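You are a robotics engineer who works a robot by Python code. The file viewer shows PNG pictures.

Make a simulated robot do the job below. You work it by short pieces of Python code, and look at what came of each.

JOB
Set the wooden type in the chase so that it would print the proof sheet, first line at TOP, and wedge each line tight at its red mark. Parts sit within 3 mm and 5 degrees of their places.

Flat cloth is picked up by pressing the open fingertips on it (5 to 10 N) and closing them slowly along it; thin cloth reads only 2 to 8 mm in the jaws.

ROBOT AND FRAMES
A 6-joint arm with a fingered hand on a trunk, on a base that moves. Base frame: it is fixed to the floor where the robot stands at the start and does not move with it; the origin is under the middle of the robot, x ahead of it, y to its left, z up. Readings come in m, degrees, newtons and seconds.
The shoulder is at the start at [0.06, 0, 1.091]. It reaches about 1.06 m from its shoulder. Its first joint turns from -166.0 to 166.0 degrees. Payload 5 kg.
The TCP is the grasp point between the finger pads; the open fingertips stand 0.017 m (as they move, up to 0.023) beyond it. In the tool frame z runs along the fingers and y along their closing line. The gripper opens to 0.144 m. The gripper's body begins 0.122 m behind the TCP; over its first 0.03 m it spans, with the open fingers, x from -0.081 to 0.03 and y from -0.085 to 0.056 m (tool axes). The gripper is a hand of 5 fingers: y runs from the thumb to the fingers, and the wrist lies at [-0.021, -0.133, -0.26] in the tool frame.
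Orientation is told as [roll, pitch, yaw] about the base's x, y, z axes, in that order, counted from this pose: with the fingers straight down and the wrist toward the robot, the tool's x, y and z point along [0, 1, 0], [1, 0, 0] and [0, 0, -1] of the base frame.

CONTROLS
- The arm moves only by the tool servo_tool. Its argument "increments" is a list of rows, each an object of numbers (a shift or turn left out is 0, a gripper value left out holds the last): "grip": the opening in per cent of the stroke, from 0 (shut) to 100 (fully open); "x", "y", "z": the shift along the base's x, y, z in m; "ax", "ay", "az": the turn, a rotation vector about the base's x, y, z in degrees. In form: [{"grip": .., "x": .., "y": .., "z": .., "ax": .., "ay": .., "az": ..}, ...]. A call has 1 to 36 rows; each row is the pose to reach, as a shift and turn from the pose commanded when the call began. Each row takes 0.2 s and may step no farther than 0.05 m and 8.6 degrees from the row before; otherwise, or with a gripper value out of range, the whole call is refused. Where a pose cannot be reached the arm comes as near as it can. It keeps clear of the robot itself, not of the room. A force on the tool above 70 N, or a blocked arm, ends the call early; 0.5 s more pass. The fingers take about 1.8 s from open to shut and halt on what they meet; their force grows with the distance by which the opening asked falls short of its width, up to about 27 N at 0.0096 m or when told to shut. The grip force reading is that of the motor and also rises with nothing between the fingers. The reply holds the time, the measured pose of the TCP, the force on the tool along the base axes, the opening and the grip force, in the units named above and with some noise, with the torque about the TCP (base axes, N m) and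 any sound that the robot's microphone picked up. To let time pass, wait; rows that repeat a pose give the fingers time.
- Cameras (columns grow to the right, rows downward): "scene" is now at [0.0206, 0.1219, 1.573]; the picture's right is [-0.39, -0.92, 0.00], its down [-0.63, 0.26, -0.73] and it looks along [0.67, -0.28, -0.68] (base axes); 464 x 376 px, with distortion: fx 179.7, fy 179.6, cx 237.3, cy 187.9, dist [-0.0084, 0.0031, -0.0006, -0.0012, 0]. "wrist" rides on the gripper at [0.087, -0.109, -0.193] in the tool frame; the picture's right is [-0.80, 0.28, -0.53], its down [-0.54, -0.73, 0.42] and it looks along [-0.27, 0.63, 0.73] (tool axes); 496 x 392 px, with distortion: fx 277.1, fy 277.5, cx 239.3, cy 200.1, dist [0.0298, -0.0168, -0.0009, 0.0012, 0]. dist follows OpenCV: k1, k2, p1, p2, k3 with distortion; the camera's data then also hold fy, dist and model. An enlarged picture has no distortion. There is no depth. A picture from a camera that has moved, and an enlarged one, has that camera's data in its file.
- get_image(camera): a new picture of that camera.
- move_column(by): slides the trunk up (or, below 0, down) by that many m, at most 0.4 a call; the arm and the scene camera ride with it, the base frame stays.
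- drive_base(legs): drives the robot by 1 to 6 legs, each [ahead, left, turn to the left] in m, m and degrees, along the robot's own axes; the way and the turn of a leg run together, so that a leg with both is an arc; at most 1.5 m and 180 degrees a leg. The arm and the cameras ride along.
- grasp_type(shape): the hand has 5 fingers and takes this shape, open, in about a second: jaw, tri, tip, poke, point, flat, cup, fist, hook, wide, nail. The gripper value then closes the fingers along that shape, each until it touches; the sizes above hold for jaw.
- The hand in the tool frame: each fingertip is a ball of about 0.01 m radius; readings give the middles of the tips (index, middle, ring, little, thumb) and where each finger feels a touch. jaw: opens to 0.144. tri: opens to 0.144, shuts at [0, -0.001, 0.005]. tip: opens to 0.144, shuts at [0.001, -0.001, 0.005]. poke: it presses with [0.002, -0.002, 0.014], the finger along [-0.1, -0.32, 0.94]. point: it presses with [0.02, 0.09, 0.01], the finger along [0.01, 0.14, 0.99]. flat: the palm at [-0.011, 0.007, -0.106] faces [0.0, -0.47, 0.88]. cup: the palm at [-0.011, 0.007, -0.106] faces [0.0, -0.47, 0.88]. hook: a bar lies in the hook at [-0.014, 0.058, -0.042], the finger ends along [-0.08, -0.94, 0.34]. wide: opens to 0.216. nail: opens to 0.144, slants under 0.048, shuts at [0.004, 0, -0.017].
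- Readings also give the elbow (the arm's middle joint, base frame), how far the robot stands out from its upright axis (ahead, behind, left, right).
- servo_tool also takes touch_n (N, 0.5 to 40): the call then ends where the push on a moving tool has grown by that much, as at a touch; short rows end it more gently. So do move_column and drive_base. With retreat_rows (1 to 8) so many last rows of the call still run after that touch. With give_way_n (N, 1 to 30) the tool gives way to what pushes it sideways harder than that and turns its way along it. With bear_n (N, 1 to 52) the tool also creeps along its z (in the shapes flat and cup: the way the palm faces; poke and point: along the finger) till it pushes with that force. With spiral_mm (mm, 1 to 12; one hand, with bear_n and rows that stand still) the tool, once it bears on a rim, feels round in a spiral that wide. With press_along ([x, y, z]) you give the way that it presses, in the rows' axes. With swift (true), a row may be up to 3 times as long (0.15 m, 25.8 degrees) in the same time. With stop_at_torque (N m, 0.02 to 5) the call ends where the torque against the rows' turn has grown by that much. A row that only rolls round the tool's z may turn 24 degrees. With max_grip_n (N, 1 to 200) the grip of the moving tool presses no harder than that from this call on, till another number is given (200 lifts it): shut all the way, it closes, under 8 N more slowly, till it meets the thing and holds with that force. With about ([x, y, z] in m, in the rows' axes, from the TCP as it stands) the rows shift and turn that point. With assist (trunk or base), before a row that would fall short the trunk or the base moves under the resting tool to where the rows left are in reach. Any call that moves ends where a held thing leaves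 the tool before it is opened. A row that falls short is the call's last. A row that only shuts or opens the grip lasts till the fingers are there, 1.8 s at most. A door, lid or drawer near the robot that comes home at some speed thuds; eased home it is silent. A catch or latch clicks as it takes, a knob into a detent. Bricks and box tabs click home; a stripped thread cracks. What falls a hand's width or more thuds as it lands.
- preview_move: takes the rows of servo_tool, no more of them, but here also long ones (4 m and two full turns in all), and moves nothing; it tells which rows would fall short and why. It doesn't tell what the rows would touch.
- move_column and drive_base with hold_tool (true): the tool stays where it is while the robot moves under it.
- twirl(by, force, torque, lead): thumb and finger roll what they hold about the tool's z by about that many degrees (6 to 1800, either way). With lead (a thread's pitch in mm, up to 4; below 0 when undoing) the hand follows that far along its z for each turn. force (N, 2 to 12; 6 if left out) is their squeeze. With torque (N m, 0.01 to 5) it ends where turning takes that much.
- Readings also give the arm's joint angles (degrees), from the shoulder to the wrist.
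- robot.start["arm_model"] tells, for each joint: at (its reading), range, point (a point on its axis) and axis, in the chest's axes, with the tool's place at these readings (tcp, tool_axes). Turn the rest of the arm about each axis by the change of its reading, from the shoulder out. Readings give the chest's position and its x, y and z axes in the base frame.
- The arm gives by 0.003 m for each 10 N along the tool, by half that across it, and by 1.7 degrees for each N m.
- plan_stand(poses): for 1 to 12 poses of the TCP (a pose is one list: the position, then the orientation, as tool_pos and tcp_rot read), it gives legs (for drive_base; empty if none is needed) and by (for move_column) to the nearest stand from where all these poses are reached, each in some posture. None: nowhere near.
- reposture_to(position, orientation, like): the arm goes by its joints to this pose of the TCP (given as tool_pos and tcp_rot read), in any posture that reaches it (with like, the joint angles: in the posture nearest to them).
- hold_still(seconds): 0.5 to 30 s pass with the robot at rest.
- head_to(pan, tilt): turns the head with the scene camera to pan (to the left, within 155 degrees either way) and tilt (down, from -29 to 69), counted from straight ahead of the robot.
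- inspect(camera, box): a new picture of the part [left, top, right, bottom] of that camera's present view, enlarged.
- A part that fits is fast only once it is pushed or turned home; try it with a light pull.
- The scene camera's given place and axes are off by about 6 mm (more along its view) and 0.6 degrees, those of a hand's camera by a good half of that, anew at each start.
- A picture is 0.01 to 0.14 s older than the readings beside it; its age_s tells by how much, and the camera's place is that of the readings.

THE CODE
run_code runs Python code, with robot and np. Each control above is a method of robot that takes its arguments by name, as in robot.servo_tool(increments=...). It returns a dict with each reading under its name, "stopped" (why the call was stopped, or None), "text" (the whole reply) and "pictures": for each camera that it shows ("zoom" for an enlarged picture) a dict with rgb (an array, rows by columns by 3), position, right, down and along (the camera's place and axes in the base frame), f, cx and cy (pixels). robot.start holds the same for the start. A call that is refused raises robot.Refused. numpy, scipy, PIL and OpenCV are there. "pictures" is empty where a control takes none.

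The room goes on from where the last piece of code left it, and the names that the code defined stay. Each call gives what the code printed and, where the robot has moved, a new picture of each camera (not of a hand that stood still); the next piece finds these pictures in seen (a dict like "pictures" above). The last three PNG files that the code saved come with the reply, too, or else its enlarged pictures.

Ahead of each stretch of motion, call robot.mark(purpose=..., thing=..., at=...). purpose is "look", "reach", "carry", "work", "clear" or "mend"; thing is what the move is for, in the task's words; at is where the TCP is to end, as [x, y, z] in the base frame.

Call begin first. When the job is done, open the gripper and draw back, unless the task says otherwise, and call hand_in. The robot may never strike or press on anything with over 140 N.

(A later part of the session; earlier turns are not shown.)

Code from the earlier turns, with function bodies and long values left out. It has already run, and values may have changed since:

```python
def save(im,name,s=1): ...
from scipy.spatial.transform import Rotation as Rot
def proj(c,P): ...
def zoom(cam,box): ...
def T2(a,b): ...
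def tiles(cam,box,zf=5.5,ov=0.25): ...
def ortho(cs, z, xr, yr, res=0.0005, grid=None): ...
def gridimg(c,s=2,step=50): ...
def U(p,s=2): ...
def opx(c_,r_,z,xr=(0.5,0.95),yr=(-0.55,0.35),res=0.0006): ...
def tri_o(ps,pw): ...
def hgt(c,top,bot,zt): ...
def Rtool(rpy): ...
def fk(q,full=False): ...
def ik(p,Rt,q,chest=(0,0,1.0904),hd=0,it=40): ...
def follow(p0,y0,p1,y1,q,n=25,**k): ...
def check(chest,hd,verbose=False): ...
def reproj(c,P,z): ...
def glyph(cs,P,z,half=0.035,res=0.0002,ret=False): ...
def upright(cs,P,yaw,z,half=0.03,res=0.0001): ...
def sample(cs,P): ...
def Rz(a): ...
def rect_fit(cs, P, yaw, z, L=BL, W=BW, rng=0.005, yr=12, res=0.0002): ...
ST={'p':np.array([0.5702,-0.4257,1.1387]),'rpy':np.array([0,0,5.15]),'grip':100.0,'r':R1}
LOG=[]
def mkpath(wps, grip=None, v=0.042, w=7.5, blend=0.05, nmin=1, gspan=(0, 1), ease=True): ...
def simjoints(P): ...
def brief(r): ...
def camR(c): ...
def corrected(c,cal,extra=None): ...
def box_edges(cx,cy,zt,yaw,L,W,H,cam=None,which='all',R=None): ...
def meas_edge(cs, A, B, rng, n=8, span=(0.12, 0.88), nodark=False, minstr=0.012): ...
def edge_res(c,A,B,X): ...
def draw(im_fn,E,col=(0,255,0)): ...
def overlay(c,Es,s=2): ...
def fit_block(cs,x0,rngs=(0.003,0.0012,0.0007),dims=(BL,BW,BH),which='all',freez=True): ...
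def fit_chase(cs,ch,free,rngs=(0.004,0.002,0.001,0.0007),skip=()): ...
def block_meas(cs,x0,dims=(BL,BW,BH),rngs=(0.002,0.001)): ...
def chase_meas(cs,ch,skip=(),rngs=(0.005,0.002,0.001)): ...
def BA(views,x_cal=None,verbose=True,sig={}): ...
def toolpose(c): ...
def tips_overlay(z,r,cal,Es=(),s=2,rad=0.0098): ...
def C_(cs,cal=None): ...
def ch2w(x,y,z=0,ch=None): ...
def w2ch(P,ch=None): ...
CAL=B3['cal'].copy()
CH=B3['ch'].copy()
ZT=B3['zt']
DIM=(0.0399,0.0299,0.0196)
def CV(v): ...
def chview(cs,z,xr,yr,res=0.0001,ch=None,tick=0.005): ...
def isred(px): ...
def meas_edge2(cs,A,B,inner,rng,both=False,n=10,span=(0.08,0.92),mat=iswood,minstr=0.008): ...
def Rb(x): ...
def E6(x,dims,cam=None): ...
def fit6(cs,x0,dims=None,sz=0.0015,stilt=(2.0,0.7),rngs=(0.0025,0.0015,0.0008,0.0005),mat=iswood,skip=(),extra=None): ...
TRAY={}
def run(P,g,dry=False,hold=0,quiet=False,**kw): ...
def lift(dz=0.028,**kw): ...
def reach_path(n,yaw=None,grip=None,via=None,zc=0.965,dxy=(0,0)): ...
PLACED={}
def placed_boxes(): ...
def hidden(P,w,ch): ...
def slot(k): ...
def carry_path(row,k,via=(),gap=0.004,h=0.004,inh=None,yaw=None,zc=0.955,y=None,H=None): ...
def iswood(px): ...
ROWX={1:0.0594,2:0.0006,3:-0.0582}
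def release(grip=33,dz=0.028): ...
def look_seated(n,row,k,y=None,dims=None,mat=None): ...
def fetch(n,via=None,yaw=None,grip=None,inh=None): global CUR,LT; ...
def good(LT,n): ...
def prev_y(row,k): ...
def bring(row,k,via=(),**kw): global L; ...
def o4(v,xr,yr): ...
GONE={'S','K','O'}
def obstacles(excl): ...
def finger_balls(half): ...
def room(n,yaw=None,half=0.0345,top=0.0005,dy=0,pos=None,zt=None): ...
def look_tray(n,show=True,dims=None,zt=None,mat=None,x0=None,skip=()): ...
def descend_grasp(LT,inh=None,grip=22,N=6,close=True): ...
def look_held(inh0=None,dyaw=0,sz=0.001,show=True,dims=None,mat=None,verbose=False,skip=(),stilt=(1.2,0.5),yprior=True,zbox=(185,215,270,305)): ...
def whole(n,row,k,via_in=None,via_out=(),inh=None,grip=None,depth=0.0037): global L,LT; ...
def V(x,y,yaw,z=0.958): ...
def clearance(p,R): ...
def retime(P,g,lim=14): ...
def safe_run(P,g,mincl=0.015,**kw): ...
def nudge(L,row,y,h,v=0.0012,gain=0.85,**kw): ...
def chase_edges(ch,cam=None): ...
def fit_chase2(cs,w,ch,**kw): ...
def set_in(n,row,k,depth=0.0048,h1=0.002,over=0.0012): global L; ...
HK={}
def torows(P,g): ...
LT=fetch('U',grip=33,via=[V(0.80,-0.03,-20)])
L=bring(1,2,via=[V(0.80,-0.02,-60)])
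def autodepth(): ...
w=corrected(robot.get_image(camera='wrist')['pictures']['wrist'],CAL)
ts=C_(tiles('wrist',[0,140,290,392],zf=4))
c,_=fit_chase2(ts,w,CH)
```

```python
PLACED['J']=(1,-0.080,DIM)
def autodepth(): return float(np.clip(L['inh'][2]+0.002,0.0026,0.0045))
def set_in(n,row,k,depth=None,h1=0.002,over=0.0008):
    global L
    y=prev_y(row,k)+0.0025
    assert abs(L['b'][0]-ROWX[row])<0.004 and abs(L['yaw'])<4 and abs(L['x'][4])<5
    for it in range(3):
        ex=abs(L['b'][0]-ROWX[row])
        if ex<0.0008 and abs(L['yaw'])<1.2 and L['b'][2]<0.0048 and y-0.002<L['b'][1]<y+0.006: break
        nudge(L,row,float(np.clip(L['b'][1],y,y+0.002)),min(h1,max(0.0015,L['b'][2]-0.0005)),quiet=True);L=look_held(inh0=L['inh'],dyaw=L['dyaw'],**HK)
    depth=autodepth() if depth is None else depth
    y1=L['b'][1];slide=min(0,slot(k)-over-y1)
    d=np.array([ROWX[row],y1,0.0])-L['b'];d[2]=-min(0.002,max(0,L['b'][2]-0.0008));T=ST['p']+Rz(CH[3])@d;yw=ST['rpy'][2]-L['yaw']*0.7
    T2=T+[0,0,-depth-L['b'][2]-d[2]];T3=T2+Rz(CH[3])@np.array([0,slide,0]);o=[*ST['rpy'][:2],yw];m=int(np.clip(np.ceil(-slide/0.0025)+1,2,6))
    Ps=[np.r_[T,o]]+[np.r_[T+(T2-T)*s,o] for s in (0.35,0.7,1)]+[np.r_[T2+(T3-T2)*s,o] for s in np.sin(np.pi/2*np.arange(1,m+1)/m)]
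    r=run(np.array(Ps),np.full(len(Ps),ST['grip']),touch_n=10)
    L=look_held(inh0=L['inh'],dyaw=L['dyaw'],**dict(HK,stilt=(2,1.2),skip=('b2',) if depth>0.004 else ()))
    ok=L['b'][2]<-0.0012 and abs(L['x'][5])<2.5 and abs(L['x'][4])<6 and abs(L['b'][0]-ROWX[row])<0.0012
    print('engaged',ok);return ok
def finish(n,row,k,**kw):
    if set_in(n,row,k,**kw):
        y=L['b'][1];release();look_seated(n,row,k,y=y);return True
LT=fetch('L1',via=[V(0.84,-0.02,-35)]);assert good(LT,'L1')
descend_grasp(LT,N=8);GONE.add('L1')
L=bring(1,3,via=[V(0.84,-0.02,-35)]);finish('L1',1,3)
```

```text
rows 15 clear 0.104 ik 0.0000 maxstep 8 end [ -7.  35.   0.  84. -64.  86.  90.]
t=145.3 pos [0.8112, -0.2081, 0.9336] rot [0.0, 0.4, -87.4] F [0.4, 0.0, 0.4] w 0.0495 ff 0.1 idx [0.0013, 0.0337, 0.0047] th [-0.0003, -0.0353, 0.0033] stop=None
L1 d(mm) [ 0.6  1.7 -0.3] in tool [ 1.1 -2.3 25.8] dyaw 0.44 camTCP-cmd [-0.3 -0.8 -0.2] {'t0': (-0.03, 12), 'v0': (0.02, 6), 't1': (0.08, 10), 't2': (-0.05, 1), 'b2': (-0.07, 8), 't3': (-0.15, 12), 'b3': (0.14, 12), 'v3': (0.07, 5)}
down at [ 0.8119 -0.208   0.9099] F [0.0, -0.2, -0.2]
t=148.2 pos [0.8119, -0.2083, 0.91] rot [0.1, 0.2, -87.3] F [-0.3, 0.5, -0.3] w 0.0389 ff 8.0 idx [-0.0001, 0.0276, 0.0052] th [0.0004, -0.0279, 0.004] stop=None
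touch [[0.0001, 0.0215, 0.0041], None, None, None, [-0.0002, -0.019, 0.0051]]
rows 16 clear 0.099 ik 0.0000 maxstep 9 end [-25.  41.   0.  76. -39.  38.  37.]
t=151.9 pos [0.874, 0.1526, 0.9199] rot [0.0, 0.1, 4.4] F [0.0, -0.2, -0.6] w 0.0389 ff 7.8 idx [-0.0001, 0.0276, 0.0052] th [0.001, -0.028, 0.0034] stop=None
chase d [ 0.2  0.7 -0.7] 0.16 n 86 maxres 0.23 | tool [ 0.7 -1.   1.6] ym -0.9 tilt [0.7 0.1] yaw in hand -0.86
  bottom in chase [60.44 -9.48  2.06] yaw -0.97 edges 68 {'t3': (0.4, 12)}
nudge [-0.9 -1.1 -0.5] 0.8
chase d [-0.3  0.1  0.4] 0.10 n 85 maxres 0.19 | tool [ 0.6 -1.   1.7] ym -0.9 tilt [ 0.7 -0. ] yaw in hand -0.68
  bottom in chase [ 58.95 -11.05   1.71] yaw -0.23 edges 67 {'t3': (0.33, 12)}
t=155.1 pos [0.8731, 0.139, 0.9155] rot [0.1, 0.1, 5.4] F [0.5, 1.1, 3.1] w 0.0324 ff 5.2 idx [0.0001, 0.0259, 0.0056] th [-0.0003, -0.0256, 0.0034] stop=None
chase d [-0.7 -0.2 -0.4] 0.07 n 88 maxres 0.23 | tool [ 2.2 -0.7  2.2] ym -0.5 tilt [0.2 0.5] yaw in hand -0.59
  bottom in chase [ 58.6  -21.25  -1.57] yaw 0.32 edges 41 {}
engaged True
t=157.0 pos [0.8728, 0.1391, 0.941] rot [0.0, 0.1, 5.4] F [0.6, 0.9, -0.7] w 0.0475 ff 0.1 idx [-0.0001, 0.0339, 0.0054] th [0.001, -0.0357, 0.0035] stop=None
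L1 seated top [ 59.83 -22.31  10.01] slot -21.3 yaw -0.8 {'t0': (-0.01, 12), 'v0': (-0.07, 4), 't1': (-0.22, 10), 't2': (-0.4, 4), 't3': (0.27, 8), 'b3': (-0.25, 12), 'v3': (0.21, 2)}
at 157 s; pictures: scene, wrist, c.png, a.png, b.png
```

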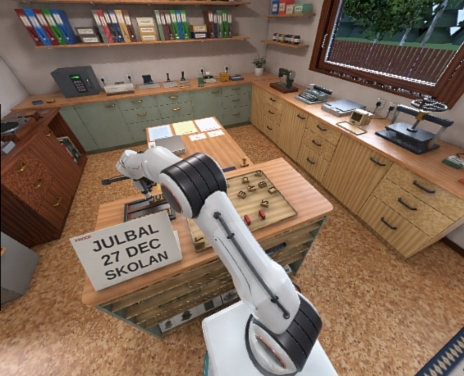

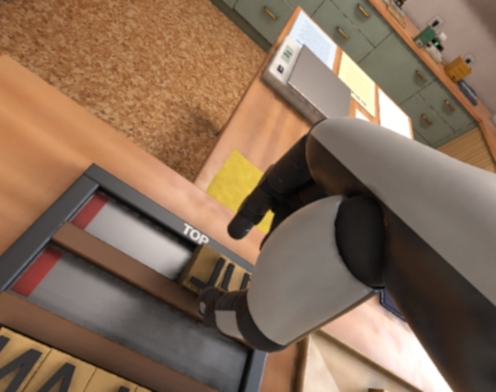

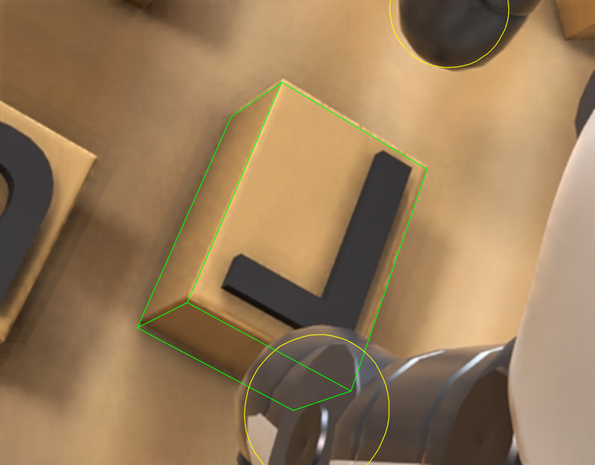

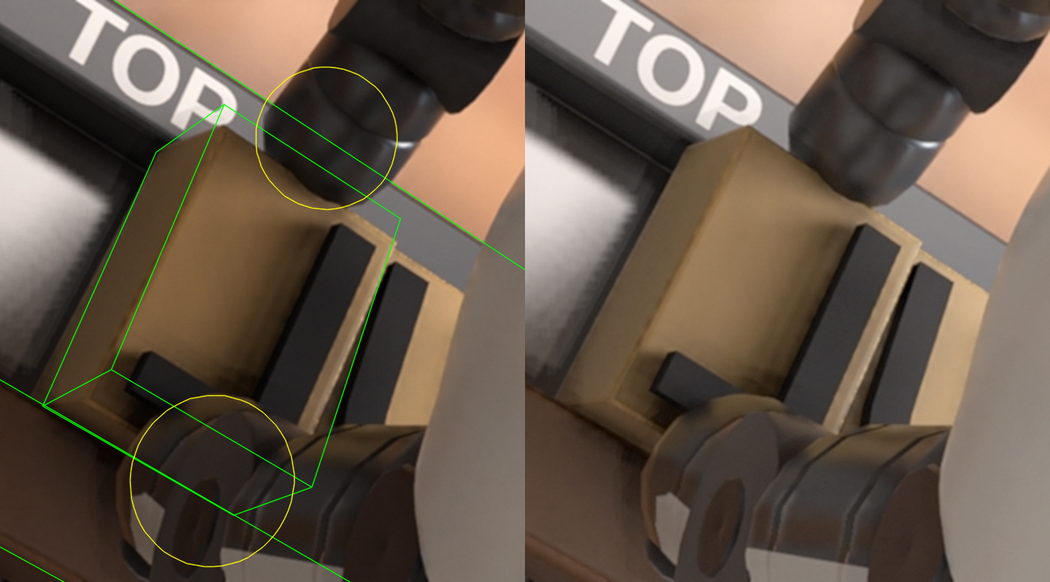

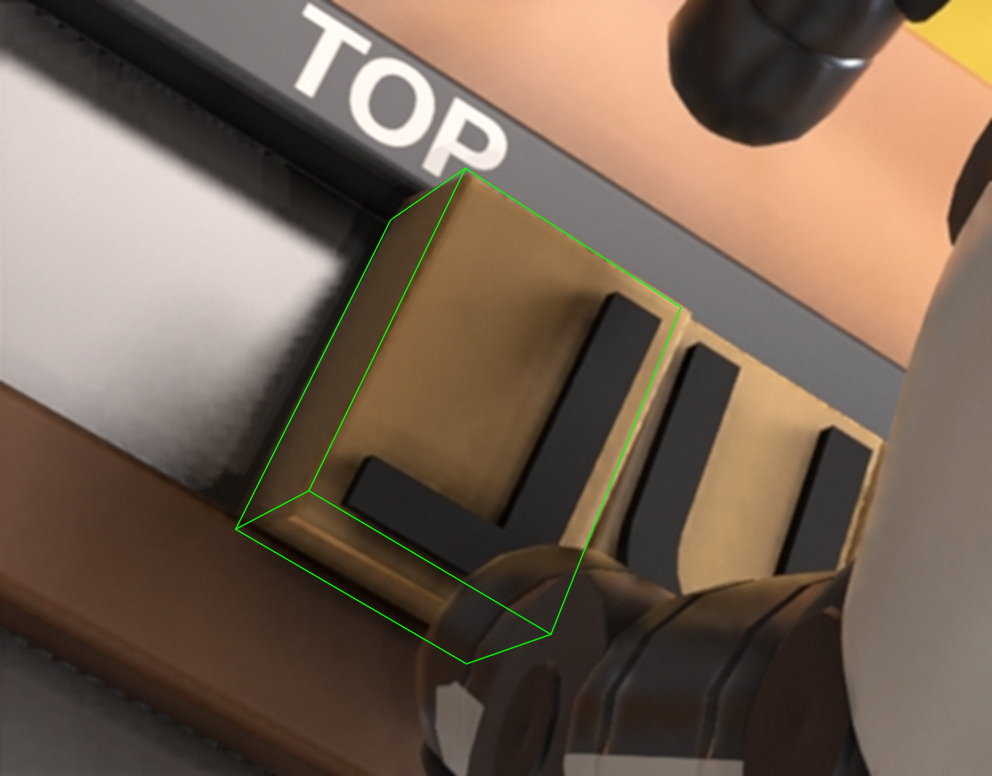

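```python
def free_fit(P0,yaw,c,z,dims=None,mat=None,skip=('b2',),txs=(-6,0,6),tys=(-12,-6,0,6,12),dzs=(0,0.003)):
    dims=DIM if dims is None else dims;mat=iswood if mat is None else mat;best=[]
    for tx in txs:
      for ty_ in tys:
        for dz in dzs:
          x,rs=fit6(C_([z]),[P0[0],P0[1],P0[2]+dz,yaw,tx,ty_],sz=0.003,stilt=(8,8),skip=skip,dims=dims,mat=mat)
          best.append((sum(v[1] for v in rs.values() if abs(v[0])<0.25),x,rs))
    best.sort(key=lambda b:-b[0])
    for n,x,rs in best[:4]: print(n,'yaw %.1f'%(x[3]-c[3]),'tilt',x[4:].round(1),'top',(w2ch(x[:3],c)*1e3).round(1),rs)
    return best[0][1]
w=corrected(robot.get_image(camera='wrist')['pictures']['wrist'],CAL);ts=C_(tiles('wrist',[0,140,290,392],zf=4));c,_=fit_chase2(ts,w,CH)
P0=ch2w(0.058,-0.022,0.011,c);uv=proj(w,P0);z=zoom('wrist',[uv[0]-42,uv[1]-38,uv[0]+42,uv[1]+38])
x=free_fit(P0,c[3],c,z)
save(np.hstack([overlay(corrected(z,CAL),[E6(x,DIM,z['position'])])[:,130:830],(255*(gridimg(z)[:,130:830]/255.)**0.6)]),'a.png')
s=robot.get_image(camera='scene')['pictures']['scene'];uv=proj(s,P0)
save(gridimg(zoom('scene',[uv[0]-22,uv[1]-20,uv[0]+22,uv[1]+16])),'b.png')
for l in LOG[-3:]: print(l[3]['text'][:520])
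```

```text
66 yaw 0.3 tilt [  1.3 -10.2] top [ 56.5 -21.6  13.2] {'t0': (0.01, 12), 'v0': (-0.01, 6), 't1': (-0.01, 10), 't2': (-0.01, 8), 't3': (0.1, 12), 'b3': (-0.01, 12), 'v3': (0.18, 6)}
66 yaw 0.2 tilt [  1.3 -10. ] top [ 56.5 -21.6  13.2] {'t0': (0.02, 12), 'v0': (-0.01, 6), 't1': (-0.0, 10), 't2': (-0.01, 8), 't3': (0.11, 12), 'b3': (-0.01, 12), 'v3': (0.19, 6)}
66 yaw 0.3 tilt [  1.4 -10.3] top [ 56.5 -21.6  13.1] {'t0': (0.01, 12), 'v0': (-0.0, 6), 't1': (-0.01, 10), 't2': (-0.01, 8), 't3': (0.08, 12), 'b3': (-0.01, 12), 'v3': (0.17, 6)}
66 yaw 0.2 tilt [  1.3 -10.1] top [ 56.5 -21.6  13.2] {'t0': (0.02, 12), 'v0': (-0.01, 6), 't1': (-0.0, 10), 't2': (-0.02, 8), 't3': (0.09, 12), 'b3': (-0.01, 12), 'v3': (0.17, 6)}
time: 152.6
tool_pos: [0.8727, 0.1504, 0.9189]
tcp_rot: [-0.1, 0.1, 4.9]
contact_force: [-0.2, -0.4, 0.0]
wrist_torque: [-0.02, 0.01, -0.02]
grip_width: 0.0377
finger_force: 7.8
shape: tip
fingertips: [[-0.0001, 0.0276, 0.0052], [-0.0116, -0.0029, -0.0844], [-0.0356, -0.0061, -0.0929], [-0.0517, -0.0078, -0.0998], [0.001, -0.028, 0.0034]]
touch: [[0.0001, 0.0211, 0.0052], -, -, -, [0.001, -0.0198, 0.0064]]
joint angles: [-24.8, 40.9, 0.0, 76.1, -38.2, 37.1, 35.9]
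elbow: [0.4083, -0.0728, 1.3344]
joints allow a turn
time: 155.1
tool_pos: [0.8731, 0.139, 0.9155]
tcp_rot: [0.1, 0.1, 5.4]
contact_force: [0.5, 1.1, 3.1]
wrist_torque: [0.01, 0.05, 0.02]
grip_width: 0.0324
finger_force: 5.2
shape: tip
fingertips: [[0.0001, 0.0259, 0.0056], [-0.012, -0.0043, -0.08], [-0.036, -0.0064, -0.0898], [-0.0518, -0.0091, -0.0976], [-0.0003, -0.0256, 0.0034]]
touch: [[-0.0004, 0.0182, 0.0065], -, -, -, [0.0, -0.0188, 0.0091]]
joint angles: [-23.7, 40.2, 0.0, 77.7, -37.0, 35.4, 34.7]
elbow: [0.4126, -0.0809, 1.3364]
joints allow a turn about th
time: 157.0
tool_pos: [0.8728, 0.1391, 0.941]
tcp_rot: [0.0, 0.1, 5.4]
contact_force: [0.6, 0.9, -0.7]
wrist_torque: [-0.02, 0.0, 0.0]
grip_width: 0.0475
finger_force: 0.1
shape: tip
fingertips: [[-0.0001, 0.0339, 0.0054], [-0.013, -0.0048, -0.0668], [-0.0341, -0.0098, -0.0771], [-0.0518, -0.0116, -0.0875], [0.001, -0.0357, 0.0035]]
joint angles: [-23.9, 38.5, 0.0, 76.6, -36.1, 38.4, 31.8]
elbow: [0.4004, -0.0853, 1.3423]
joints allow a turn about the tool's z of: [60.0, -90.0]
trunk travel left (down, up): [-0.5,
at 157 s; pictures: a.png, b.png
```

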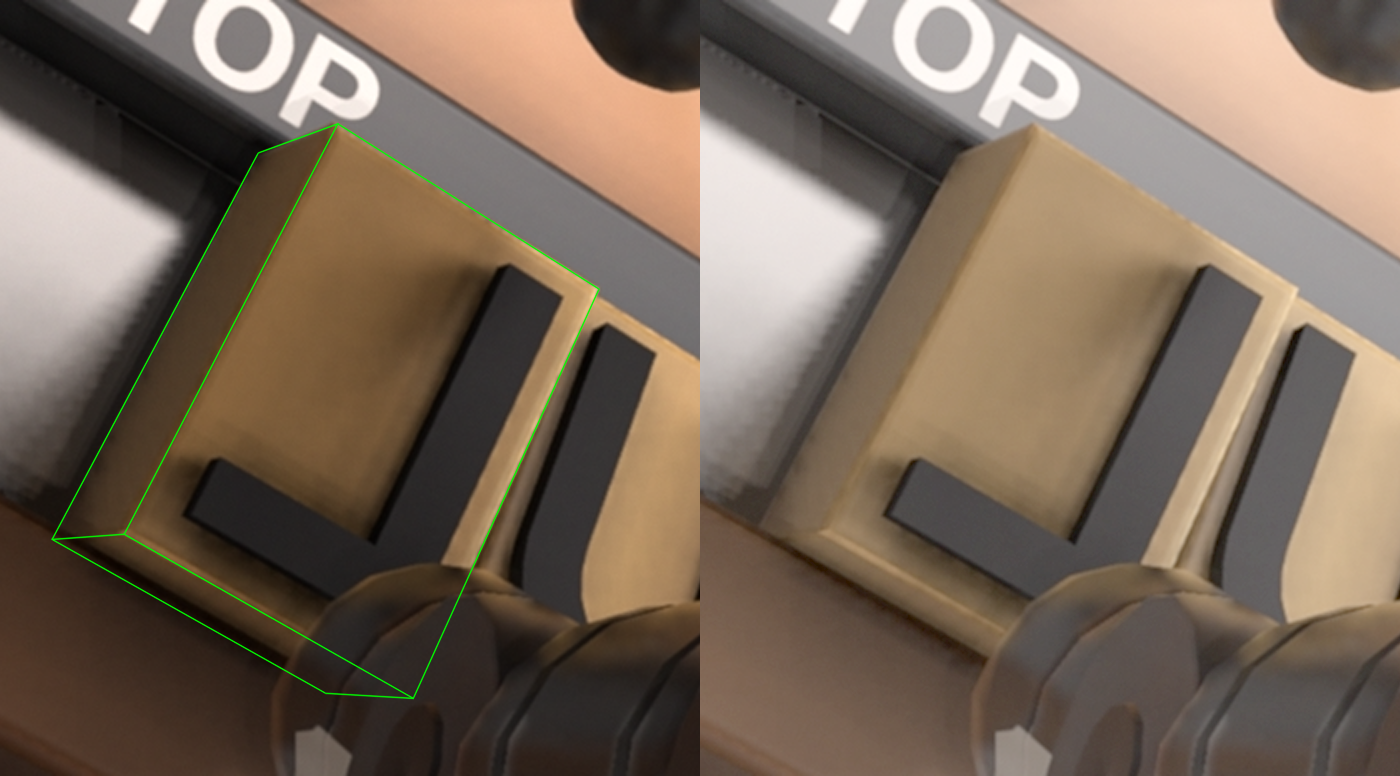

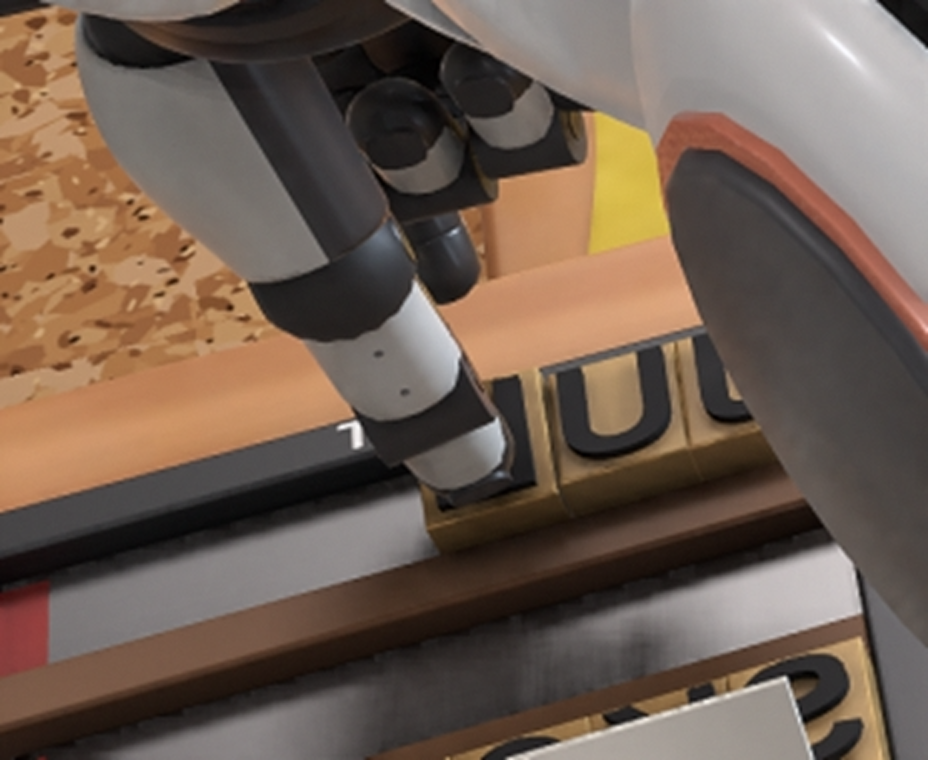

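```python
Lx=x.copy();cL=c.copy()
x=free_fit(L['pt']+L['Rt']@np.array([0.002,-0.002,0.005]),L['c'][3],L['c'],L['z'],txs=(0,4),tys=(-12,-8,-4),dzs=(0,0.002))
E=E6(x,DIM)
for k in ('t0','t2'): print(k,(L['Rt'].T@((E[k][0]+E[k][1])/2-L['pt'])*1e3).round(1))
print('TCP in chase',w2ch(L['pt'],L['c']))
for l in LOG:
    t=l[3].get('touch')
    if t and t[0] and t[4]: print('%.1f'%l[3]['time'],(np.array(t[0])*1e3).round(1),(np.array(t[4])*1e3).round(1),(np.array(l[3]['fingertips'][0])*1e3).round(1),(np.array(l[3]['fingertips'][4])*1e3).round(1),l[3]['finger_force'])
```

```text
48 yaw -0.3 tilt [  2.8 -10. ] top [ 55.6 -21.8  15.1] {'t0': (0.05, 11), 'v0': (0.02, 6), 't1': (-0.02, 10), 't2': (0.19, 3), 't3': (0.36, 12), 'b3': (-0.0, 12), 'v3': (0.19, 6)}
47 yaw -0.4 tilt [  2.5 -10. ] top [ 55.4 -21.7  15.4] {'t0': (0.02, 11), 'v0': (-0.0, 6), 't1': (-0.01, 10), 't2': (0.23, 4), 't3': (0.45, 12), 'b3': (-0.0, 12), 'v3': (0.23, 4)}
47 yaw -0.3 tilt [  2.9 -10.1] top [ 55.6 -21.8  15.1] {'t0': (0.04, 10), 'v0': (0.02, 6), 't1': (-0.02, 10), 't2': (0.21, 3), 't3': (0.35, 12), 'b3': (-0.0, 12), 'v3': (0.21, 6)}
45 yaw -0.3 tilt [  2.7 -10.2] top [ 55.5 -21.8  15.2] {'t0': (0.03, 11), 'v0': (0.01, 6), 't1': (-0.02, 10), 't2': (0.26, 3), 't3': (0.4, 12), 'b3': (-0.01, 12), 'v3': (0.23, 6)}
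t0 [ 1.3 15.7  1.6]
t2 [  2.1 -23.5   8.7]
TCP in chase [ 0.0595 -0.0235  0.0202]
11.1 [ 0.8 19.9  6.2] [  0.  -20.7   4. ] [ 0.4 26.9  6.4] [  0.4 -29.2   4.1] 6.1
13.9 [-0.1 18.4  6.4] [ -0.2 -20.9   3.7] [ 0.4 26.9  6.4] [  0.4 -29.2   4.1] 6.4
15.0 [ 0.2 18.6  6.4] [  0.1 -21.    4.3] [ 0.4 26.9  6.4] [  1.  -30.2   3.7] 5.8
15.7 [-0.1 19.   5.4] [  0.1 -21.3   5. ] [ 0.4 26.9  6.4] [  1.  -30.2   3.7] 6.1
17.5 [ 0.2 20.8  8. ] [ -1.  -20.6   3. ] [ 0.4 26.9  6.4] [ -1.3 -29.5   4.3] 5.9
28.1 [ 0.5 20.5  5.3] [  0.1 -19.3   3.7] [ 0.9 28.3  5.6] [  0.3 -28.1   4. ] 6.1
34.1 [ 1.  20.8  6.1] [  0.3 -19.2   4.2] [ 0.8 27.5  5.6] [  0.  -28.5   3.7] 6.2
34.8 [ 1.4 20.4  5.3] [ -0.6 -20.    3.6] [ 0.8 27.5  5.6] [  0.  -28.5   3.7] 6.2
36.3 [ 1.  19.7  6.2] [ -0.3 -19.8   3.8] [ 0.8 27.5  5.6] [  0.  -28.5   3.7] 6.3
43.6 [-0.2 19.1  6.5] [ -0.6 -20.5   3.8] [ 0.2 27.3  5.8] [  0.4 -29.5   3.5] 5.7
46.8 [-0.5 19.7  6.2] [ -0.2 -20.9   3.4] [ 0.2 27.3  5.8] [  0.4 -29.5   3.5] 6.1
47.5 [-0.1 19.3  6.2] [  0.8 -20.8   4.2] [ 0.2 27.3  5.8] [  0.4 -29.5   3.5] 6.0
48.1 [-0.8 18.6  6. ] [  0.3 -21.5   4.4] [ 0.2 27.3  5.8] [  0.4 -29.5   3.5] 5.7
49.5 [ 1.9 21.5  8.5] [  1.2 -24.4   6.7] [-1.  26.2  6.9] [  0.4 -29.5   3.5] 6.0
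59.3 [-0.3 21.2  5.5] [ -0.1 -19.1   3.7] [ 0.5 28.4  6.3] [  0.4 -28.3   3.4] 5.8
64.2 [ 1.  21.1  6.2] [ -0.1 -18.8   5.2] [ 0.6 27.7  5.9] [  0.4 -28.3   3.4] 5.8
64.8 [-0.3 19.5  6.3] [  0.9 -19.9   4.7] [-0.7 28.6  4.7] [  2.6 -28.5   4. ] 5.7
65.4 [ 0.2 20.6  5.5] [  1.1 -20.    5.3] [-0.7 28.6  4.7] [  1.1 -29.8   4. ] 5.9
66.9 [ 0.2 20.4  4.7] [ -0.1 -20.2   4.7] [-0.7 28.6  4.7] [  0.  -29.3   3.9] 5.9
75.9 [ 1.8 18.7  6. ] [  0.6 -20.8   6.7] [ 0.5 27.   5.8] [  0.  -30.3   3.9] 6.2
80.0 [ 1.  19.6  5.8] [ -0.7 -21.4   7.5] [ 0.5 27.   5.8] [  0.6 -28.7   4.4] 5.9
80.7 [ 0.9 19.   6.3] [  0.5 -20.9   7.6] [ 0.5 27.   5.8] [  0.6 -28.7   4.4] 5.7
81.4 [ 1.1 20.   5.8] [  0.9 -20.3   5.5] [-0.2 28.3  6.4] [  1.6 -27.6   4. ] 6.4
81.9 [-0.2 19.6  6. ] [  1.5 -21.3   6.1] [-0.4 26.6  5.7] [  1.  -29.    3.8] 6.2
83.4 [ 0.4 19.7  6.1] [  1.5 -20.7   8. ] [ 0.3 27.3  5.8] [  1.  -29.    3.8] 6.0
93.3 [ 1.  18.9  6.4] [  0.2 -20.1   6.1] [ 0.5 27.7  6. ] [ -0.3 -29.2   4.2] 7.6
98.5 [ 0.  20.   5.2] [ -0.2 -20.1   5.7] [ 0.1 27.3  5.5] [ -0.3 -29.2   4.2] 8.1
99.2 [-0.4 20.2  6.4] [  0.1 -19.8   6.1] [ 0.1 27.3  5.5] [ -0.3 -29.2   4.2] 8.1
101.1 [-0.7 19.7  5.7] [  0.5 -19.7   5.9] [ 0.1 27.3  5.5] [  0.7 -29.3   4.2] 8.0
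110.0 [ 1.6 13.9  5.8] [  0.  -16.    6.1] [ 0.8 21.5  5.7] [  0.6 -24.1   4. ] 5.6
116.9 [-0.3 14.3  6.8] [  0.2 -16.5   6. ] [-0.1 21.8  5.9] [ -0.2 -23.6   4.5] 7.6
118.4 [ 0.5 14.2  6.1] [  0.3 -15.1   6.5] [-0.1 21.8  5.9] [ -0.2 -23.6   4.5] 7.9
120.0 [-0.1 12.3  7. ] [ -1.3 -14.8   8.9] [-0.4 21.2  4.6] [ -1.2 -22.    4.7] 7.9
132.1 [ 1.  19.9  4.9] [  0.1 -19.6   4.2] [ 0.2 27.7  5. ] [ -1.  -29.2   3.9] 8.6
137.3 [ 0.4 19.5  5. ] [  0.3 -19.7   3.2] [ 1.2 28.   5.2] [ -1.  -29.2   3.9] 8.6
138.3 [ 1.4 20.4  5. ] [  0.2 -19.9   4.3] [ 1.2 28.   5.2] [ -1.  -29.2   3.9] 8.3
140.0 [ 0.7 18.7  5.4] [ -0.6 -20.9   4.9] [ 0.8 27.7  5.2] [ -0.4 -30.5   4.2] 7.9
148.2 [ 0.1 21.5  4.1] [ -0.2 -19.    5.1] [-0.1 27.6  5.2] [  0.4 -27.9   4. ] 8.0
151.9 [ 0.3 19.9  4.5] [  0.5 -20.4   5. ] [-0.1 27.6  5.2] [  1.  -28.    3.4] 7.8
152.6 [ 0.1 21.1  5.2] [  1.  -19.8   6.4] [-0.1 27.6  5.2] [  1.  -28.    3.4] 7.8
155.1 [-0.4 18.2  6.5] [  0.  -18.8   9.1] [ 0.1 25.9  5.6] [ -0.3 -25.6   3.4] 5.2
at 157 s; pictures: none, as the robot has not moved
```

```python
pt,Rt=toolpose(robot.get_image(camera='wrist')['pictures']['wrist'])
tipb=np.array([-0.001,0.0335,0.0155])
cur=w2ch(pt+Rt@tipb,cL);print('tip now',cur)
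def mv(tg): return ST['p']+Rz(CH[3])@(np.array(tg)-cur)
A=mv([0.072,-0.018,0.021]);Bp=mv([0.072,-0.018,0.0085])
robot.mark(purpose='mend',thing='type L, cocked in the first line',at=Bp.round(4).tolist())
P,g=mkpath([(A+[0.004,0,0.003],ST['rpy']),(A,ST['rpy'])],v=0.012,ease=False,blend=0.002)
P2=np.array([np.r_[A+(Bp-A)*s,ST['rpy']] for s in (0.25,0.5,0.7,0.85,1)])
r=run(np.vstack([P,P2]),np.full(len(P)+5,ST['grip']),touch_n=9);print(r.get('touch'),ST['p']-Bp)
z=zoom('wrist',[185,205,275,295]);w=corrected(robot.get_image(camera='wrist')['pictures']['wrist'],CAL);ts=C_(tiles('wrist',[0,140,290,392],zf=4));c,_=fit_chase2(ts,w,CH)
P0=ch2w(0.058,-0.022,0.011,c);uv=proj(w,P0);z=zoom('wrist',[uv[0]-45,uv[1]-42,uv[0]+45,uv[1]+42])
x=free_fit(P0,c[3],c,z,txs=(0,),tys=(-10,-5,0),dzs=(-0.001,0.002))
save(np.hstack([overlay(corrected(z,CAL),[E6(x,DIM,z['position'])])[:,130:830],(255*(gridimg(z)[:,130:830]/255.)**0.6)]),'a.png')
```

```text
tip now [ 0.0927 -0.0237  0.0304]
t=159.2 pos [0.8536, 0.1439, 0.9247] rot [0.0, -0.2, 5.5] F [-0.8, 1.0, 5.2] w 0.0475 ff 0.1 idx [0.0001, 0.0333, 0.0056] th [0.001, -0.0357, 0.0035] stop=None
[[0.0035, 0.0354, 0.0177], None, None, None, None] [0. 0. 0.]
65 yaw 0.3 tilt [ 0.3 -0.4] top [ 58.8 -21.4  10.5] {'t0': (0.03, 3), 'v0': (0.06, 6), 't1': (0.03, 12), 't2': (0.19, 12), 'v2': (-0.16, 5), 't3': (0.2, 12), 'b3': (0.02, 12), 'v3': (0.07, 3)}
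64 yaw 0.3 tilt [ 0.3 -0.5] top [ 58.9 -21.4  10.5] {'t0': (0.03, 3), 'v0': (0.05, 6), 't1': (0.03, 12), 't2': (0.22, 11), 'v2': (-0.16, 5), 't3': (0.18, 12), 'b3': (0.02, 12), 'v3': (0.08, 3)}
55 yaw 0.2 tilt [ 0.1 -0.2] top [ 58.7 -21.2  10.8] {'t0': (0.02, 3), 'v0': (0.05, 6), 't1': (0.04, 12), 't2': (0.19, 12), 'v2': (-0.12, 6), 't3': (0.26, 12), 'b3': (0.02, 12), 'v3': (0.23, 4)}
50 yaw 0.2 tilt [ 0.1 -0.4] top [ 58.7 -21.2  10.8] {'t0': (0.02, 3), 'v0': (0.05, 6), 't1': (0.04, 12), 't2': (0.24, 11), 'v2': (-0.1, 6), 't3': (0.26, 12), 'b3': (0.02, 12), 'v3': (0.26, 4)}
at 159 s; pictures: scene, wrist, a.png
```

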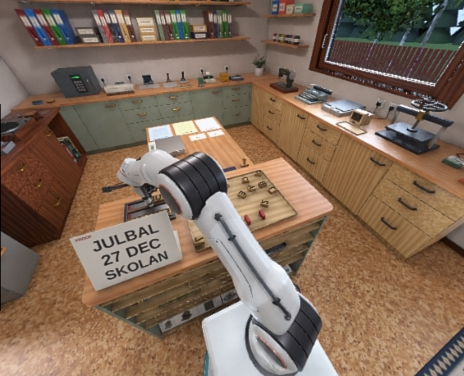

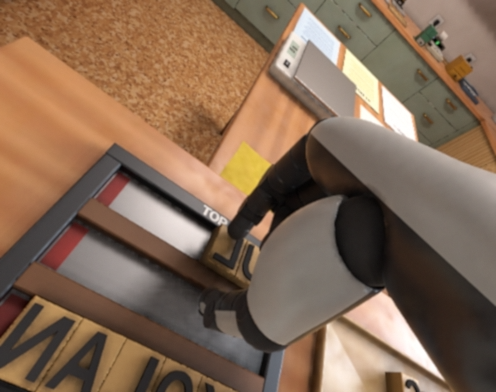

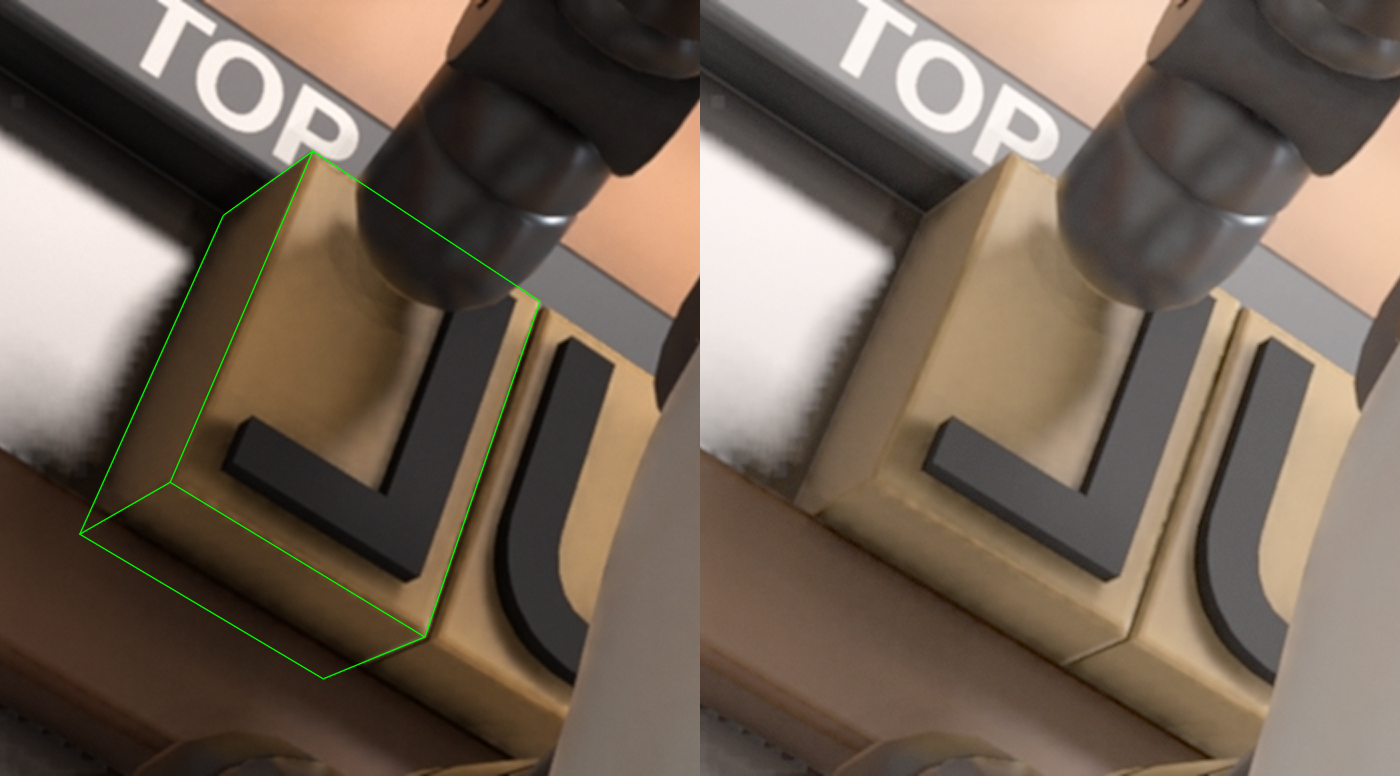

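```python
PLACED['L1']=(1,-0.0214,DIM);PLACED['U']=(1,-0.052,DIM);PLACED['J']=(1,-0.0822,DIM)
robot.mark(purpose='clear',thing='type L',at=(ST['p']+[0,0,0.02]).round(4).tolist());lift(0.02)
def finger_balls(half):
    ci=np.array([0,half+0.0016,0.0062]);ct=np.array([0,-half-0.0033,0.004]);Bs=[]
    for s in np.linspace(0,1,5): Bs.append(('i',ci+s*np.array([0,.0135,-.016]),0.0095));Bs.append(('i',ci+np.array([0,.0135,-.016])+s*np.array([0,.021,-.025]),0.0105));Bs.append(('t',ct+s*np.array([0,-.013,-.03]),0.011+0.001*s))
    return Bs
def room(n,yaw=None,half=0.0345,top=0.0005,dy=0,pos=None,zt=None,pitch=0,dx=0):
    x,y,yw=TRAY[n] if pos is None else pos;R=Rtool([0,pitch,yw if yaw is None else yaw]);p=np.array([x,y,ZT if zt is None else zt])-R@np.array([dx,-0.0005+dy,top]);out={}
    for f,c,rad in finger_balls(half):
        for m,o,Ro,h in obstacles(n):
            d=np.linalg.norm(np.maximum(np.abs(Ro.T@(p+R@c-o))-h,0))-rad
            if d<0.006: out[f,m]=min(out.get((f,m),1),d)
    return {k:float(round(v*1e3,1)) for k,v in out.items()}
print(Rtool([0,-3,0])@np.array([0,0.03,0]))
for n in ['B','L3','2','7','_','D','E','C']: print(n,room(n),'| 30%',room(n,half=0.0322),'| closed',room(n,half=0.028))
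print('B',room('B',half=0.0322,dy=-0.001))
for p_,t in [(0,0.0026),(3,0.0015),(-3,0.0015),(-4,0.0017)]: print(p_,t,'L3',room('L3',half=0.0322,pitch=p_,top=t),'7',room('7',half=0.028,pitch=p_,top=t),'D',room('D',half=0.0322,pitch=p_,top=t))
```

```text
[0.03   0.     0.0016]
B {('t', 'A2'): -1.4} | 30% {('t', 'A2'): 0.7} | closed {('t', 'A2'): 4.7}
L3 {('t', 'rim'): -2.1} | 30% {('t', 'rim'): -2.4} | closed {('t', 'rim'): -2.4}
2 {} | 30% {} | closed {}
7 {('i', 'rim'): 0.3} | 30% {('i', 'rim'): -1.3} | closed {('i', 'rim'): -3.0}
_ {} | 30% {} | closed {}
D {('i', 'rim'): 1.0, ('t', 'rim'): -2.0} | 30% {('i', 'rim'): 2.1, ('t', 'rim'): -1.2} | closed {('i', 'rim'): 4.1, ('t', 'rim'): 0.9}
E {} | 30% {} | closed {}
C {} | 30% {} | closed {}
B {('t', 'A2'): 1.7}
0 0.0026 L3 {('t', 'rim'): -0.3} 7 {('i', 'rim'): -0.9} D {('i', 'rim'): 3.4, ('t', 'rim'): 0.7}
3 0.0015 L3 {('t', 'rim'): 0.4} 7 {('i', 'rim'): -3.6} D {('i', 'rim'): 1.8, ('t', 'rim'): 1.3}
-3 0.0015 L3 {('t', 'rim'): -3.2} 7 {('i', 'rim'): -0.4} D {('i', 'rim'): 3.8, ('t', 'rim'): -1.8}
-4 0.0017 L3 {('t', 'rim'): -3.6} 7 {('i', 'rim'): 0.3} D {('i', 'rim'): 4.3, ('t', 'rim'): -2.2}
at 160 s; pictures: scene, wrist
```

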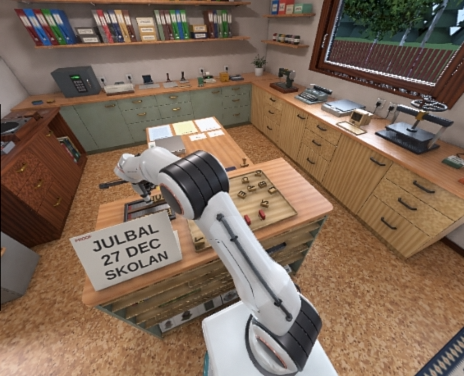

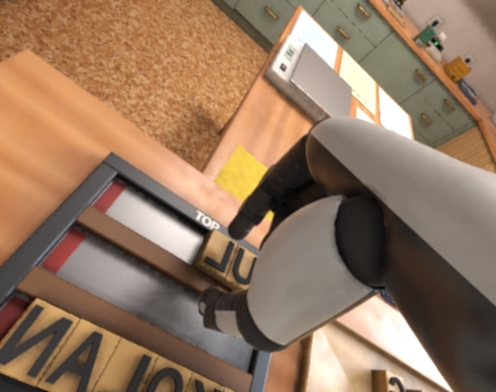

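```python
HP=[-2.0]
_mk=mkpath
def mkpath(wps,**kw):
    return _mk([(p,[0,HP[0],o] if np.isscalar(o) else o) for p,o in wps],**kw)
INH=np.array([-0.001,-0.0013,0.0008])
def carry_path(row,k,via=(),gap=0.004,h=0.004,inh=None,yaw=None,zc=0.955,y=None,H=None,dx=0):
    inh=INH if inh is None else inh;yaw=CH[3] if yaw is None else yaw;y=slot(k) if y is None else y;H=DIM[2] if H is None else H
    T=ch2w(ROWX[row]+dx,y+gap,h+H)-Rtool([0,HP[0],yaw])@inh+np.array([0,-0.0008,0.0002])
    p=ST['p'];w=[(np.array([p[0],p[1],zc]),ST['rpy'].copy())]+list(via)+[(np.array([T[0],T[1],zc]),yaw),(T,yaw)]
    return mkpath(w,blend=0.022)+(T,)
LT=fetch('B',grip=30.5,via=[V(0.84,-0.05,-25)]);assert good(LT,'B')
descend_grasp(LT,inh=INH+[0,-0.001,0],N=7);GONE.add('B')
L=bring(1,4,via=[V(0.84,-0.05,-25)])
```

```text
rows 17 clear 0.092 ik 0.0000 maxstep 7 end [ 15.  31.   0.  91. -64.  63.  81.]
t=164.4 pos [0.805, -0.4414, 0.9347] rot [0.3, -2.0, -80.2] F [-0.2, -0.3, 0.2] w 0.0451 ff 0.0 idx [0.0012, 0.0332, 0.0059] th [0.0001, -0.0346, 0.0046] stop=None
B d(mm) [2.1 2.2 1.3] in tool [ 0.7 -2.3 26.4] dyaw 0.63 camTCP-cmd [1.5 0.7 2.1] {'t0': (-0.03, 12), 'v0': (0.1, 6), 't1': (0.26, 8), 't2': (-0.14, 6), 'b2': (-0.04, 8), 'v2': (0.0, 1), 't3': (-0.1, 12), 'b3': (0.16, 12), 'v3': (0.14, 6)}
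down at [ 0.806  -0.4418  0.9089] F [-0.7, -1.1, -0.7]
t=166.8 pos [0.8069, -0.4415, 0.9092] rot [0.3, -2.0, -79.7] F [-0.4, 0.8, 0.2] w 0.0373 ff 7.1 idx [0.0006, 0.0263, 0.0051] th [0.0007, -0.0303, 0.0044] stop=None
touch [[-0.0001, 0.0191, 0.0054], None, None, None, [0.0, -0.0216, 0.0038]]
rows 19 clear 0.088 ik 0.0000 maxstep 6 end [-27.  42.   0.  75. -43.  37.  43.]
t=171.7 pos [0.8714, 0.1761, 0.9183] rot [0.0, -1.7, 4.2] F [-0.2, -0.2, -0.7] w 0.0373 ff 7.1 idx [0.0006, 0.0263, 0.0051] th [0.0007, -0.0303, 0.0044] stop=None
chase d [-0.5 -0.   0.1] 0.08 n 83 maxres 0.25 | tool [-0.6 -2.6  0.7] ym -2.6 tilt [0.4 0. ] yaw in hand -0.22
  bottom in chase [57.94 13.5   1.71] yaw -0.52 edges 63 {'t2': (0.43, 4)}
at 172 s; pictures: scene, wrist, c.png, a.png
```

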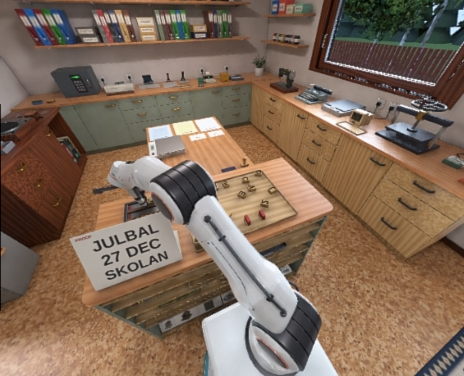

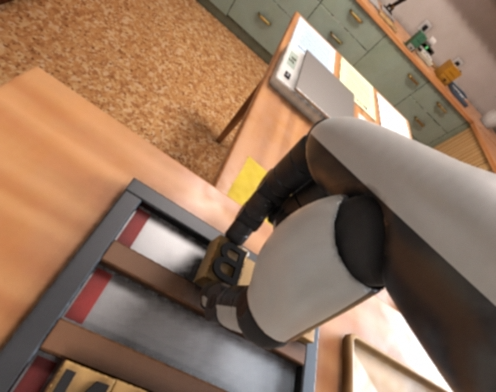

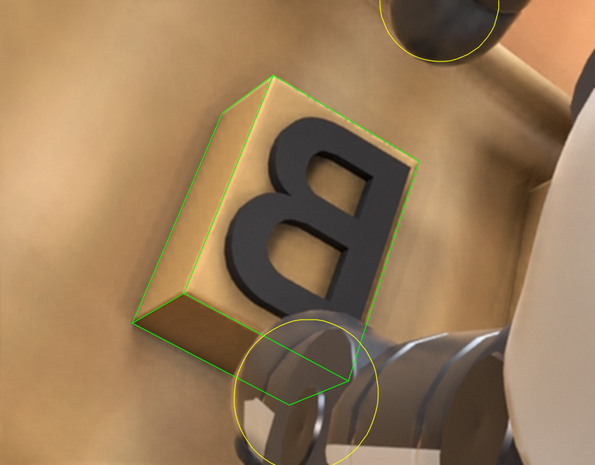

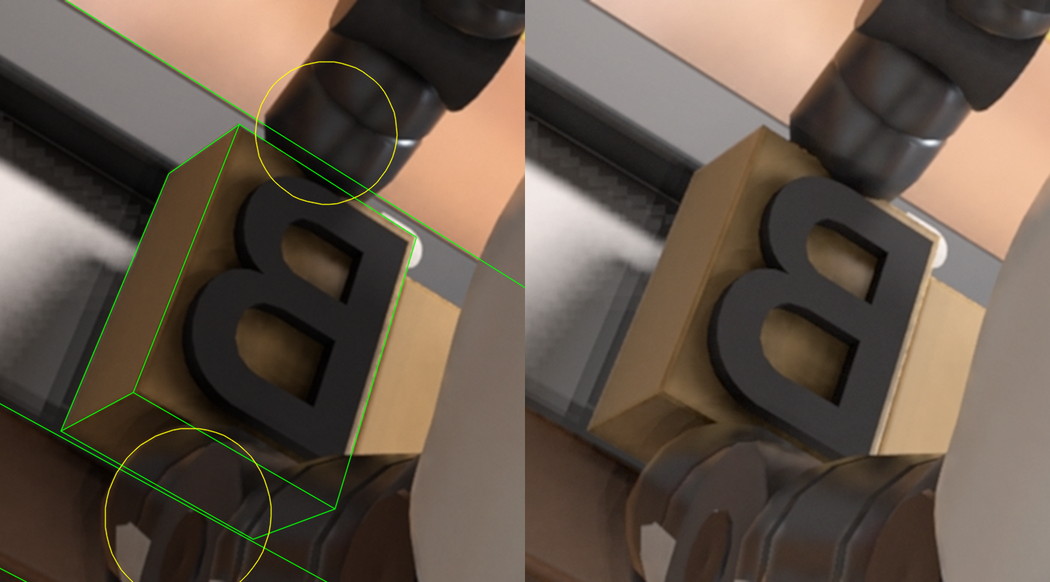

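```python
_lh=look_held
def look_held(**kw):
    L=_lh(**kw);x=L['x'];dims=kw.get('dims') or DIM;E=E6(x,dims,L['z']['position']);mid=x[:3]-Rb(x)@np.array([0,0,dims[2]/2])
    L['q']=sum(len(meas_edge2(C_([L['z']]),*E[k],mid,0.0004,n=12,mat=kw.get('mat') or iswood)) for k in ('t0','t1','t3','v0') if k in E)
    return L
def finish(n,row,k,**kw):
    ok=set_in(n,row,k,**kw);print('quality',L['q'],ST['r']['grip_width'],ST['r'].get('touch'))
    if ok and ST['r']['grip_width']>0.034 and L['q']>=26:
        y=L['b'][1];release();look_seated(n,row,k,y=y);return True
finish('B',1,4,depth=0.0033,over=0.0003)
```

```text
nudge [ 1.2 -0.4 -0.2] 0.0
chase d [-0.4 -0.6 -1.2] 0.11 n 83 maxres 0.25 | tool [-0.6 -2.8  0.2] ym -2.6 tilt [0.6 0.1] yaw in hand -0.22
  bottom in chase [59.14 13.05  2.88] yaw -0.56 edges 64 {'t2': (0.41, 4), 't3': (0.4, 12)}
t=174.1 pos [0.8725, 0.1704, 0.9147] rot [-0.1, -1.7, 4.6] F [-0.5, 2.5, 0.1] w 0.0373 ff 6.6 idx [0.0006, 0.0263, 0.0051] th [0.0012, -0.031, 0.0037] stop=None
chase d [-0.4  1.   0.1] 0.17 n 82 maxres 0.24 | tool [ 0.1 -3.4 -0.1] ym -3.0 tilt [ 1. -0.] yaw in hand -0.27
  bottom in chase [58.6   7.71 -1.52] yaw -0.07 edges 63 {'t3': (0.55, 12)}
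engaged True
quality 44 0.0373 [[-0.0002, 0.0179, 0.0052], None, None, None, [0.0012, -0.0217, 0.0045]]
t=176.0 pos [0.8754, 0.1683, 0.9411] rot [-0.1, -1.7, 4.6] F [0.0, 0.1, -0.2] w 0.0488 ff 0.1 idx [0.0012, 0.0334, 0.0056] th [-0.0004, -0.0349, 0.004] stop=None
B seated top [59.13  9.58 10.08] slot 7.7 yaw -1.0 {'t0': (0.05, 12), 'v0': (0.13, 6), 't1': (-0.14, 9), 't2': (0.0, 8), 't3': (0.17, 12), 'b3': (-0.02, 12), 'v3': (-0.04, 5)}
at 176 s; pictures: scene, wrist, a.png, b.png
```

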